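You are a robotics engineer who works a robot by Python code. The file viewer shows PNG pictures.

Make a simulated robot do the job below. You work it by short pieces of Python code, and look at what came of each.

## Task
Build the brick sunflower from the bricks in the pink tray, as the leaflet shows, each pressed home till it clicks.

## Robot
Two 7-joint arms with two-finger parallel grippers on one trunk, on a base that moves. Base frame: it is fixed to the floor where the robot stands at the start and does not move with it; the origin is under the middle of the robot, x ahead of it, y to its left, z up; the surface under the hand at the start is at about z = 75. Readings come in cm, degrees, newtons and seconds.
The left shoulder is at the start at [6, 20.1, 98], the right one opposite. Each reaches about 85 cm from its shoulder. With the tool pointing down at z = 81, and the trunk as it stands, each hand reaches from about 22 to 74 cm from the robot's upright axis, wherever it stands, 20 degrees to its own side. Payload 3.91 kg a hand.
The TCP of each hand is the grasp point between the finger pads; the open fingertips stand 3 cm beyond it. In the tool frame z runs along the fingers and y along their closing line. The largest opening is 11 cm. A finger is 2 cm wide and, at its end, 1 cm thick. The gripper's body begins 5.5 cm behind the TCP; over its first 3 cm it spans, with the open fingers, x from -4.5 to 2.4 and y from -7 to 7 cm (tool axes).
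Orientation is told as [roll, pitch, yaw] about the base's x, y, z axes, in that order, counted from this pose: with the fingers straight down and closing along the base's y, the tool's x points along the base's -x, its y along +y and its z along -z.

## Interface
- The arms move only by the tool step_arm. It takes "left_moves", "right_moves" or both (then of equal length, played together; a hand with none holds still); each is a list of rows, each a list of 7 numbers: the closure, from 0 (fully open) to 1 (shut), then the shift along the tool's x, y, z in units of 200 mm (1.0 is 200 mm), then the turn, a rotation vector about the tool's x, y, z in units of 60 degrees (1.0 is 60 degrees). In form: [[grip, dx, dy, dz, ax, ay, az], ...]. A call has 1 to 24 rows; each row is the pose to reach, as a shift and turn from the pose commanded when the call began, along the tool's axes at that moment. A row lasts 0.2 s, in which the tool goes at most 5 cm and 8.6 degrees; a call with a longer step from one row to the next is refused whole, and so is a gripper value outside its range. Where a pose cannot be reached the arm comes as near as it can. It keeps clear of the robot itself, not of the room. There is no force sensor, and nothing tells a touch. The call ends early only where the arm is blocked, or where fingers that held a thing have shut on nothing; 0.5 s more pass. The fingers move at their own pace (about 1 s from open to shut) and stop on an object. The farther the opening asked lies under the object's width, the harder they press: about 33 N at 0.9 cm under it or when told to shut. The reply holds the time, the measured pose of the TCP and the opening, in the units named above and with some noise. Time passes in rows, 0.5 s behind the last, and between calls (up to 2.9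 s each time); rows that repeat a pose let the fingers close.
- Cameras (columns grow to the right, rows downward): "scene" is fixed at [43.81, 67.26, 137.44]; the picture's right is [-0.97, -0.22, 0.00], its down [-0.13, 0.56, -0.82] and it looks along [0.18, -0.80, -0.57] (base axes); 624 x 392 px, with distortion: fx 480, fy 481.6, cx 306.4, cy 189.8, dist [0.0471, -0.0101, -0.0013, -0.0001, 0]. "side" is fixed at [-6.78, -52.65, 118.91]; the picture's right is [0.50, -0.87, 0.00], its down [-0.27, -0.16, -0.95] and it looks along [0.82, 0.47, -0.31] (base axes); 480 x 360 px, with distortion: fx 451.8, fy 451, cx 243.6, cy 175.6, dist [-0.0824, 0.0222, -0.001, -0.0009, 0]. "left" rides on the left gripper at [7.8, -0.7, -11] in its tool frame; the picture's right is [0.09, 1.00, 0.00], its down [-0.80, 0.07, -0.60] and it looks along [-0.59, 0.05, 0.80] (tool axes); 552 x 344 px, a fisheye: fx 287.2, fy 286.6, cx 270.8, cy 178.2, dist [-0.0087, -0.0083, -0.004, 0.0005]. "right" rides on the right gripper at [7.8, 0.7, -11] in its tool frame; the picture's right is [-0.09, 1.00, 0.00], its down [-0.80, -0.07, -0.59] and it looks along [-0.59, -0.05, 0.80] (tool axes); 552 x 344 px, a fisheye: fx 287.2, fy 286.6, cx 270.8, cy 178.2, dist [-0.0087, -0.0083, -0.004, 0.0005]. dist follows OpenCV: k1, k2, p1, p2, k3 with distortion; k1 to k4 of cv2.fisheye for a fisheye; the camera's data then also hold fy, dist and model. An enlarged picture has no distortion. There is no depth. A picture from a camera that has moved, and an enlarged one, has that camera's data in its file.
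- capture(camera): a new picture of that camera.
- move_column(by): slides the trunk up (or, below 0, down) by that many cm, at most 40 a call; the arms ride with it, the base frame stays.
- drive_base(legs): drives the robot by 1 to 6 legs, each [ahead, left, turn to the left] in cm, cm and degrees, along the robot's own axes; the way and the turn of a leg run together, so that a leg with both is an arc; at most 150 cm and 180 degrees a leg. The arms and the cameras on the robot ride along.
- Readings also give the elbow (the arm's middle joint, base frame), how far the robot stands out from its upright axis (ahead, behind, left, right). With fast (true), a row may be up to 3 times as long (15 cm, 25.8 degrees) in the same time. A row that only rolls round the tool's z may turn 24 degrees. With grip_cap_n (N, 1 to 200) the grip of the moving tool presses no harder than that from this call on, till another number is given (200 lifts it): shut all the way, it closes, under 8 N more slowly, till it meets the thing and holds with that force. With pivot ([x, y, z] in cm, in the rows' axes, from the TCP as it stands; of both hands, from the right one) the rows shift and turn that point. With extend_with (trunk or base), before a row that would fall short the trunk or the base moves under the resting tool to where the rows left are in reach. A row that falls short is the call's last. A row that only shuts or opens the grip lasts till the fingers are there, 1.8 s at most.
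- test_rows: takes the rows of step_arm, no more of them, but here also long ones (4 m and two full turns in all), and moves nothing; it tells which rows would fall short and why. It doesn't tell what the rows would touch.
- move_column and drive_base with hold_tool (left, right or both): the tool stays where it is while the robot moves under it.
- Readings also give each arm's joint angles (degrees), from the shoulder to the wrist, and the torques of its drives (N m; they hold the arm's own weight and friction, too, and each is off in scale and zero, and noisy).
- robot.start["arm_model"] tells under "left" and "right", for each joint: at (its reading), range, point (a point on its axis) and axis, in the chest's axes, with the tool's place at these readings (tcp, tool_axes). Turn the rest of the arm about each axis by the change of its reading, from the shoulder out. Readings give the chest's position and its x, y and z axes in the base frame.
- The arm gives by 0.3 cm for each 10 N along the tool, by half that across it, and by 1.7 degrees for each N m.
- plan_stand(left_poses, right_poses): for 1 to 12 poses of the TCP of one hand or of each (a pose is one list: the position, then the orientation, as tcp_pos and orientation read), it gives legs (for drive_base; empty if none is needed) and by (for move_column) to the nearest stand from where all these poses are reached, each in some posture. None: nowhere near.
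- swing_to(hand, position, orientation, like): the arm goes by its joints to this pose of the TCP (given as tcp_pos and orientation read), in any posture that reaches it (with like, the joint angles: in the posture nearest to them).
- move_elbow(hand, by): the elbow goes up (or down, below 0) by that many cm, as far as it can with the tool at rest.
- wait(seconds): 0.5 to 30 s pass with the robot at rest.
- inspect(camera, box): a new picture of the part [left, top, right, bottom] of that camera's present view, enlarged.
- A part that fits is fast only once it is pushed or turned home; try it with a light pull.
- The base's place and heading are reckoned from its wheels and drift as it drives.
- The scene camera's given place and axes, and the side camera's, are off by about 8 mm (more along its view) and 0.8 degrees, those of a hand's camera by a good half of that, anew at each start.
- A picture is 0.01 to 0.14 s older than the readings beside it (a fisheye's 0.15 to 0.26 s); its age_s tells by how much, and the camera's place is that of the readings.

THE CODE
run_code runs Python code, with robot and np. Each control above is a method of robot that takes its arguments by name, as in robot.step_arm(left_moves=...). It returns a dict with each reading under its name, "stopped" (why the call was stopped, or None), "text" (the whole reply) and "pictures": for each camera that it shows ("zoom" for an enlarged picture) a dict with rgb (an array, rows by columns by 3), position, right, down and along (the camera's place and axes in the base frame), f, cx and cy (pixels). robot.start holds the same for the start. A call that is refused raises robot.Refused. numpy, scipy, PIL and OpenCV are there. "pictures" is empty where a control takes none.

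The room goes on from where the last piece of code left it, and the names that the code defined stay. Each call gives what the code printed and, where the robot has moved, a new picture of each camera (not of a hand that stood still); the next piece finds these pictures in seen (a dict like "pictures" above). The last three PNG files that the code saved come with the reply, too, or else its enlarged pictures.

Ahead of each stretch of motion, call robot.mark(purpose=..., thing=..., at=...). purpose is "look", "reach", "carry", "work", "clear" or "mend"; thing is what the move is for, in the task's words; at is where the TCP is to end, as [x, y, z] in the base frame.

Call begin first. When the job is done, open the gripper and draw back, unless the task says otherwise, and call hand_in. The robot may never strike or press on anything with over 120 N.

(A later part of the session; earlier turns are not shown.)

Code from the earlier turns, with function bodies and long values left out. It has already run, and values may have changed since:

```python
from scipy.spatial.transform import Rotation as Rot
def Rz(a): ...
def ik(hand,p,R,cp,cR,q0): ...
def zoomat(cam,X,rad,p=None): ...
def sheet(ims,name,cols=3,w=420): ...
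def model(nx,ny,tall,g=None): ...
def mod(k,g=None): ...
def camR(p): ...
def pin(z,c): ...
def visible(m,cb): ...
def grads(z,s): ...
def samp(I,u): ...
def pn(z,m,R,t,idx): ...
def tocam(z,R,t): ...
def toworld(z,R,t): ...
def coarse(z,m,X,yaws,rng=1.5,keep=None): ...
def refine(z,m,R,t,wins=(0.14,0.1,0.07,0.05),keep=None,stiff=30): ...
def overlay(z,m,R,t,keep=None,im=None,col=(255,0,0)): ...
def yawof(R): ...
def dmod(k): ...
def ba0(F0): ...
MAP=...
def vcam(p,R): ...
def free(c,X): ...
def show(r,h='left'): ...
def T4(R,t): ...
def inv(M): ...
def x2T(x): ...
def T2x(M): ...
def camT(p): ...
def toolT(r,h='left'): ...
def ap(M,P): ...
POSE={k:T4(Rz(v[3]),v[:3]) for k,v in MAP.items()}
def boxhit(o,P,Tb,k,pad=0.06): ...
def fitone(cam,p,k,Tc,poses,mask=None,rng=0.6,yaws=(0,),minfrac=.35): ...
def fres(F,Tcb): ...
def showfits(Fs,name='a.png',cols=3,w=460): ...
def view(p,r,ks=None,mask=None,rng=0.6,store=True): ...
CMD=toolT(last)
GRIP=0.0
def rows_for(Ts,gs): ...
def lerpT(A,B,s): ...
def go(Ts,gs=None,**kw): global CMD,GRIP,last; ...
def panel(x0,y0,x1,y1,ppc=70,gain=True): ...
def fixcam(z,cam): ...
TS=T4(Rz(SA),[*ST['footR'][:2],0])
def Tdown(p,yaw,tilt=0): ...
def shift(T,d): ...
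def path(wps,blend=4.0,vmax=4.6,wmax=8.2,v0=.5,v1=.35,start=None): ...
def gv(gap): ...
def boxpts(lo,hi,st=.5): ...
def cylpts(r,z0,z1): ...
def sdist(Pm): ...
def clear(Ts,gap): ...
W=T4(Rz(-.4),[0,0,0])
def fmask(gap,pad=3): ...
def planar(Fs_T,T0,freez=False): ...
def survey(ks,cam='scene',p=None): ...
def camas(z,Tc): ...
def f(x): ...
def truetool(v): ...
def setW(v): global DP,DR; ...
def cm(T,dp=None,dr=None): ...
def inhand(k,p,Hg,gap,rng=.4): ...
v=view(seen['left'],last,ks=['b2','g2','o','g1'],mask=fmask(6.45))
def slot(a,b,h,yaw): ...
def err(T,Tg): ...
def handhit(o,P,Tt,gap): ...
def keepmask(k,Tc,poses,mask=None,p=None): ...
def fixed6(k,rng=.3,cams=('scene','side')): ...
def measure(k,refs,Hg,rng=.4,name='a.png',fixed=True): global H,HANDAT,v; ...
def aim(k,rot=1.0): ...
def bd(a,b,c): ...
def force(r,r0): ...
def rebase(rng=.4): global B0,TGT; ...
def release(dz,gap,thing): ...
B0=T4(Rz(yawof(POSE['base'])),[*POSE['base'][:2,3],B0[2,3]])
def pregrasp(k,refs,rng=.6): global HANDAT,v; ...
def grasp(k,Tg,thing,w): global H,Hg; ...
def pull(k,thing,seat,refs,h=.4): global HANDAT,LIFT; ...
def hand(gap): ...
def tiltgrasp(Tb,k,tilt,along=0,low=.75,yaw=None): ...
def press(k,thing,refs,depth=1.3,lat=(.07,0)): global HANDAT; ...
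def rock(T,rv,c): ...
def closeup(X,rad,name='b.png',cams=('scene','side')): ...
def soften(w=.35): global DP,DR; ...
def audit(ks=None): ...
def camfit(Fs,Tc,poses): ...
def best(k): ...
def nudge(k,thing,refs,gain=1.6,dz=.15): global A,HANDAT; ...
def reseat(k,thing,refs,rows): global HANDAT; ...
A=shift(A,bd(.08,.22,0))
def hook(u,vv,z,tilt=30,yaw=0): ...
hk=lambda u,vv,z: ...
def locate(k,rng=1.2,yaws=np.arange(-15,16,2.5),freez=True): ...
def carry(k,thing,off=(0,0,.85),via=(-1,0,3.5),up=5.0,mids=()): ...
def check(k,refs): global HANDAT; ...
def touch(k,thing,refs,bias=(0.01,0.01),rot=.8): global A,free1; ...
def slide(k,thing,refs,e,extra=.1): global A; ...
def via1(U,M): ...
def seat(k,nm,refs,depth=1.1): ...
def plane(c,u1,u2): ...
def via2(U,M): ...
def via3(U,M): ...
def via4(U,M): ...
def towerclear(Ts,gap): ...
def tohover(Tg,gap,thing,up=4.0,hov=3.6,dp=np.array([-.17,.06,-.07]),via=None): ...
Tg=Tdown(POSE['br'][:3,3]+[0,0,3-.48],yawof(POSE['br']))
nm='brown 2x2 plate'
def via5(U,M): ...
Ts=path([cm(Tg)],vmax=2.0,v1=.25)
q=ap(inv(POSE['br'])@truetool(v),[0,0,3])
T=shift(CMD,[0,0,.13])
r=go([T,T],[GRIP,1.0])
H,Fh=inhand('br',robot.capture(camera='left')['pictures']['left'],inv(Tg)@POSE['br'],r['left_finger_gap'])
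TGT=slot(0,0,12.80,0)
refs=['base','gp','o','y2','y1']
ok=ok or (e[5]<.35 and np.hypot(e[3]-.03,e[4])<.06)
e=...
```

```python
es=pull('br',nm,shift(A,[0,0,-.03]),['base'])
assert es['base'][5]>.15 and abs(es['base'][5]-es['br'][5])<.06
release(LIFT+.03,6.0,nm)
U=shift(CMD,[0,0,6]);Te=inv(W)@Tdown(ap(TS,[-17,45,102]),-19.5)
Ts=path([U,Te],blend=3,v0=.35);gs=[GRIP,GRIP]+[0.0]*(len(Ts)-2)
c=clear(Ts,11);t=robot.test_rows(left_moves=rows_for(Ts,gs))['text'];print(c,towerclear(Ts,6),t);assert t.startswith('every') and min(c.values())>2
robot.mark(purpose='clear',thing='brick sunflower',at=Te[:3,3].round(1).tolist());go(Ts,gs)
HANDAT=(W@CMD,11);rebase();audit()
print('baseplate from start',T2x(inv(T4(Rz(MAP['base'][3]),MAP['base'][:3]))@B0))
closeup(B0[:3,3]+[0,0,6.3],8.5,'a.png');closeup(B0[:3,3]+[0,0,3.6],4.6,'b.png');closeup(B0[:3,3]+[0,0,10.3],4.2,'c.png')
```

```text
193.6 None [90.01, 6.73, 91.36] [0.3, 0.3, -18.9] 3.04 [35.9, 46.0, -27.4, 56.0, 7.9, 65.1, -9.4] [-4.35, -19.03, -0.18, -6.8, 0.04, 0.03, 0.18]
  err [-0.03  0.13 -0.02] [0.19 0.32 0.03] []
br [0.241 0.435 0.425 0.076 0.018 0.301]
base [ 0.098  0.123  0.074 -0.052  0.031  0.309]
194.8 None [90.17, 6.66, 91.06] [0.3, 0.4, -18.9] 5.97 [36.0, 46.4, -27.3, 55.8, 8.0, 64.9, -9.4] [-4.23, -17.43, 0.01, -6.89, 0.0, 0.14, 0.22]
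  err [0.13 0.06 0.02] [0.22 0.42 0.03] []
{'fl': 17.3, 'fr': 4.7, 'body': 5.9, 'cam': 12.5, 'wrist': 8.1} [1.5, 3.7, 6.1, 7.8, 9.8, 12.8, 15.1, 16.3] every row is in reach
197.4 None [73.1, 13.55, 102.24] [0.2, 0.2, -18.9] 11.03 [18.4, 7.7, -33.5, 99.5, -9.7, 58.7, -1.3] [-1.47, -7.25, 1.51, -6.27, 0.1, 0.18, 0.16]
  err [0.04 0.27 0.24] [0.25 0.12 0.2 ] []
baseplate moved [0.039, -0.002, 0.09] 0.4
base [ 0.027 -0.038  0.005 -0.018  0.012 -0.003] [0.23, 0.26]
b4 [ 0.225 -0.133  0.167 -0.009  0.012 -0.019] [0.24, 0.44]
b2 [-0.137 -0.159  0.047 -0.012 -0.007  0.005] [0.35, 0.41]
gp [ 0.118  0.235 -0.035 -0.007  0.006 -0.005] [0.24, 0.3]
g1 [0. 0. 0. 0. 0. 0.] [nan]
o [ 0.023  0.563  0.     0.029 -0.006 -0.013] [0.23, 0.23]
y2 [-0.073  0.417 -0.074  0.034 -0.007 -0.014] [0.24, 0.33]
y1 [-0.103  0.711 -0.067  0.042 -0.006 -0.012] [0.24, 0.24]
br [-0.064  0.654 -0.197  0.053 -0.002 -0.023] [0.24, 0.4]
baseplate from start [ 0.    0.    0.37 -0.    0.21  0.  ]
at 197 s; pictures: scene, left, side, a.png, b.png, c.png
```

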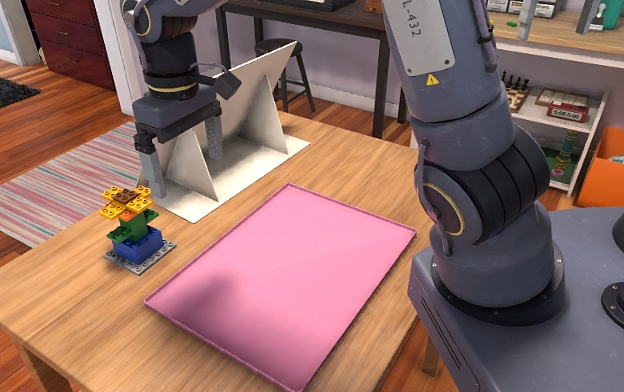

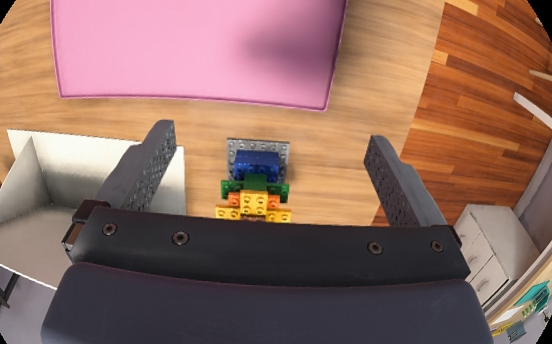

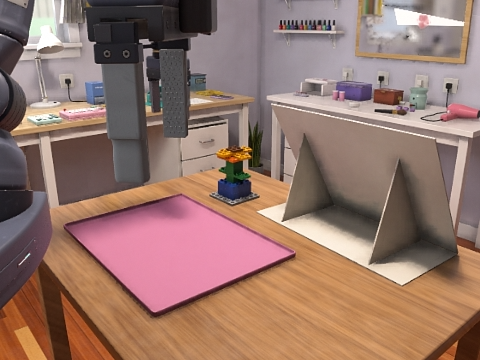

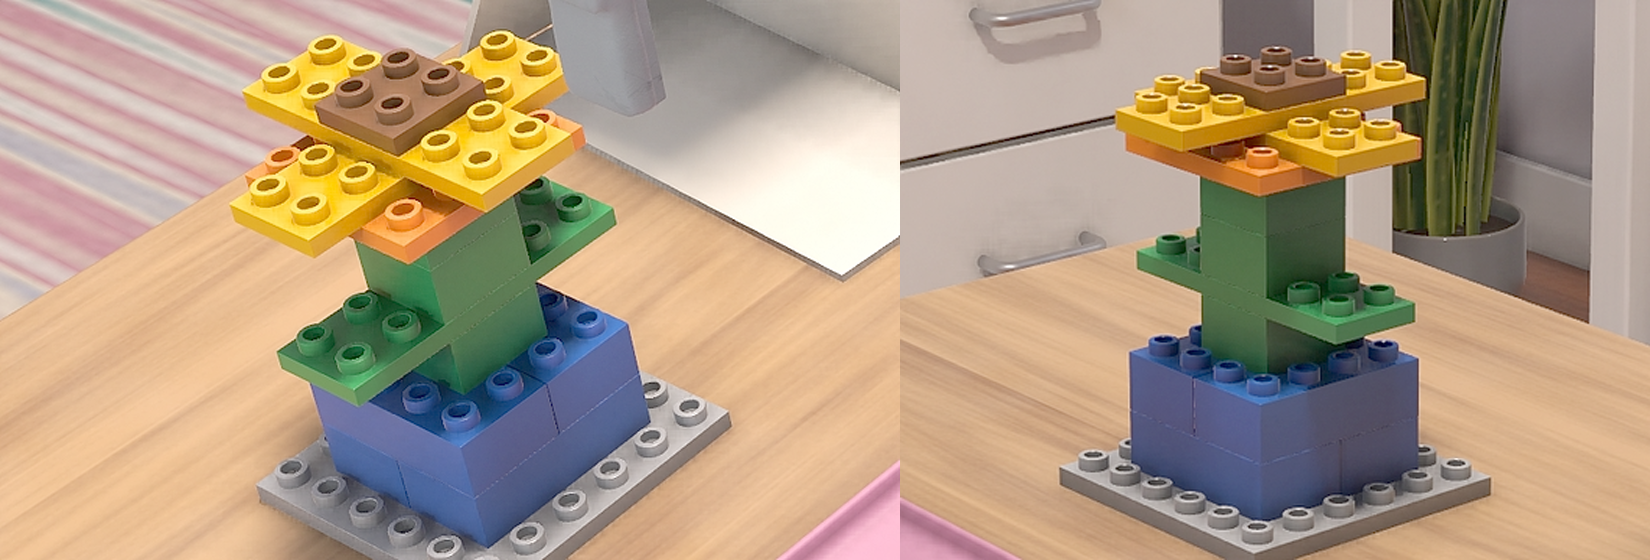

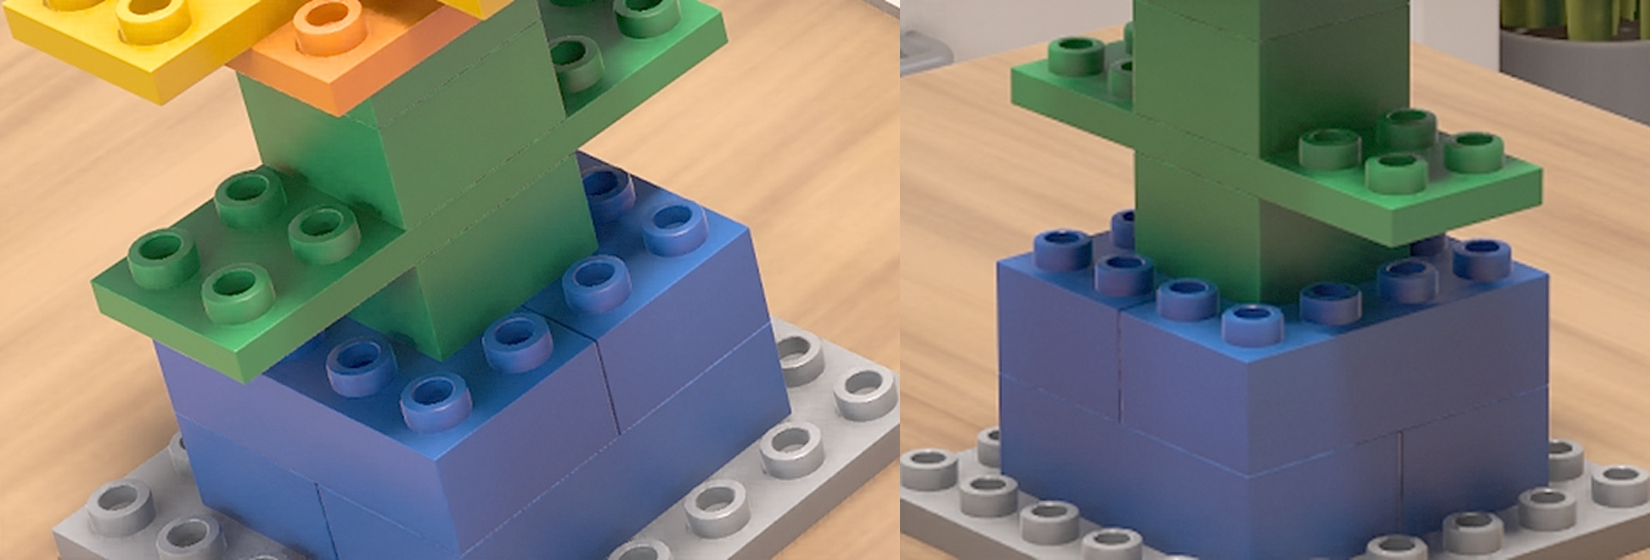

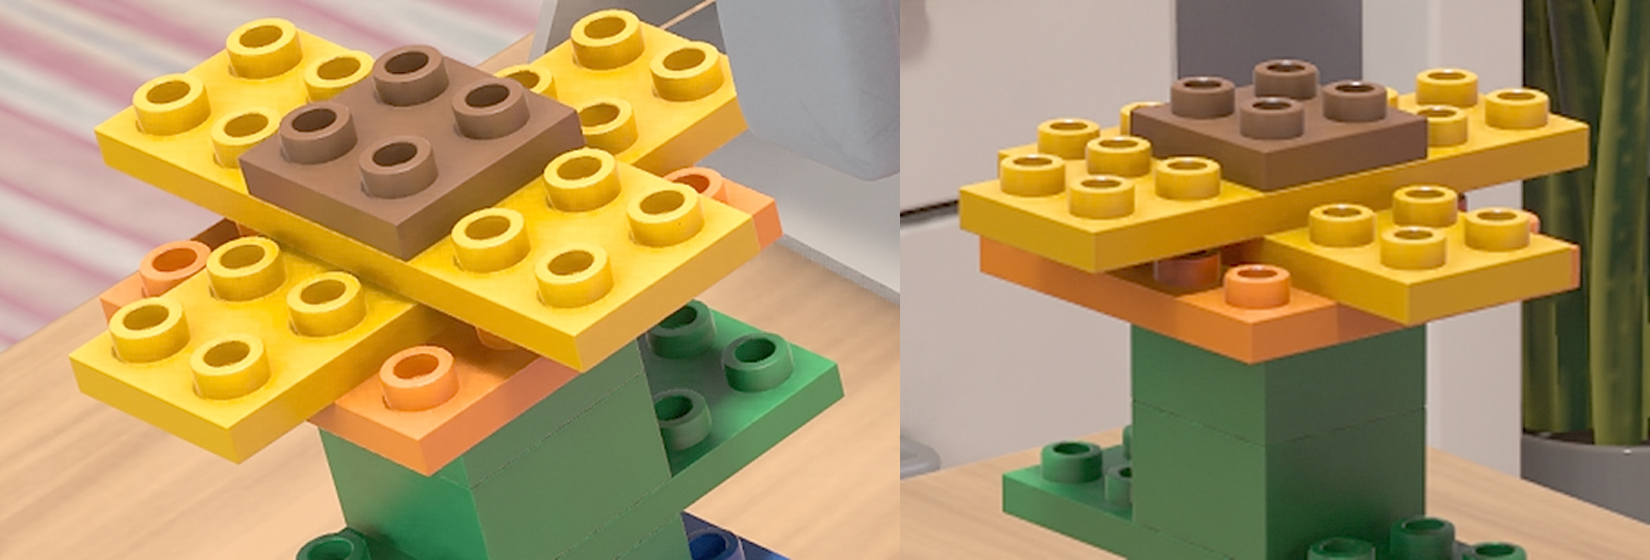

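Request:
hand_in()

```text
Handed in.
```

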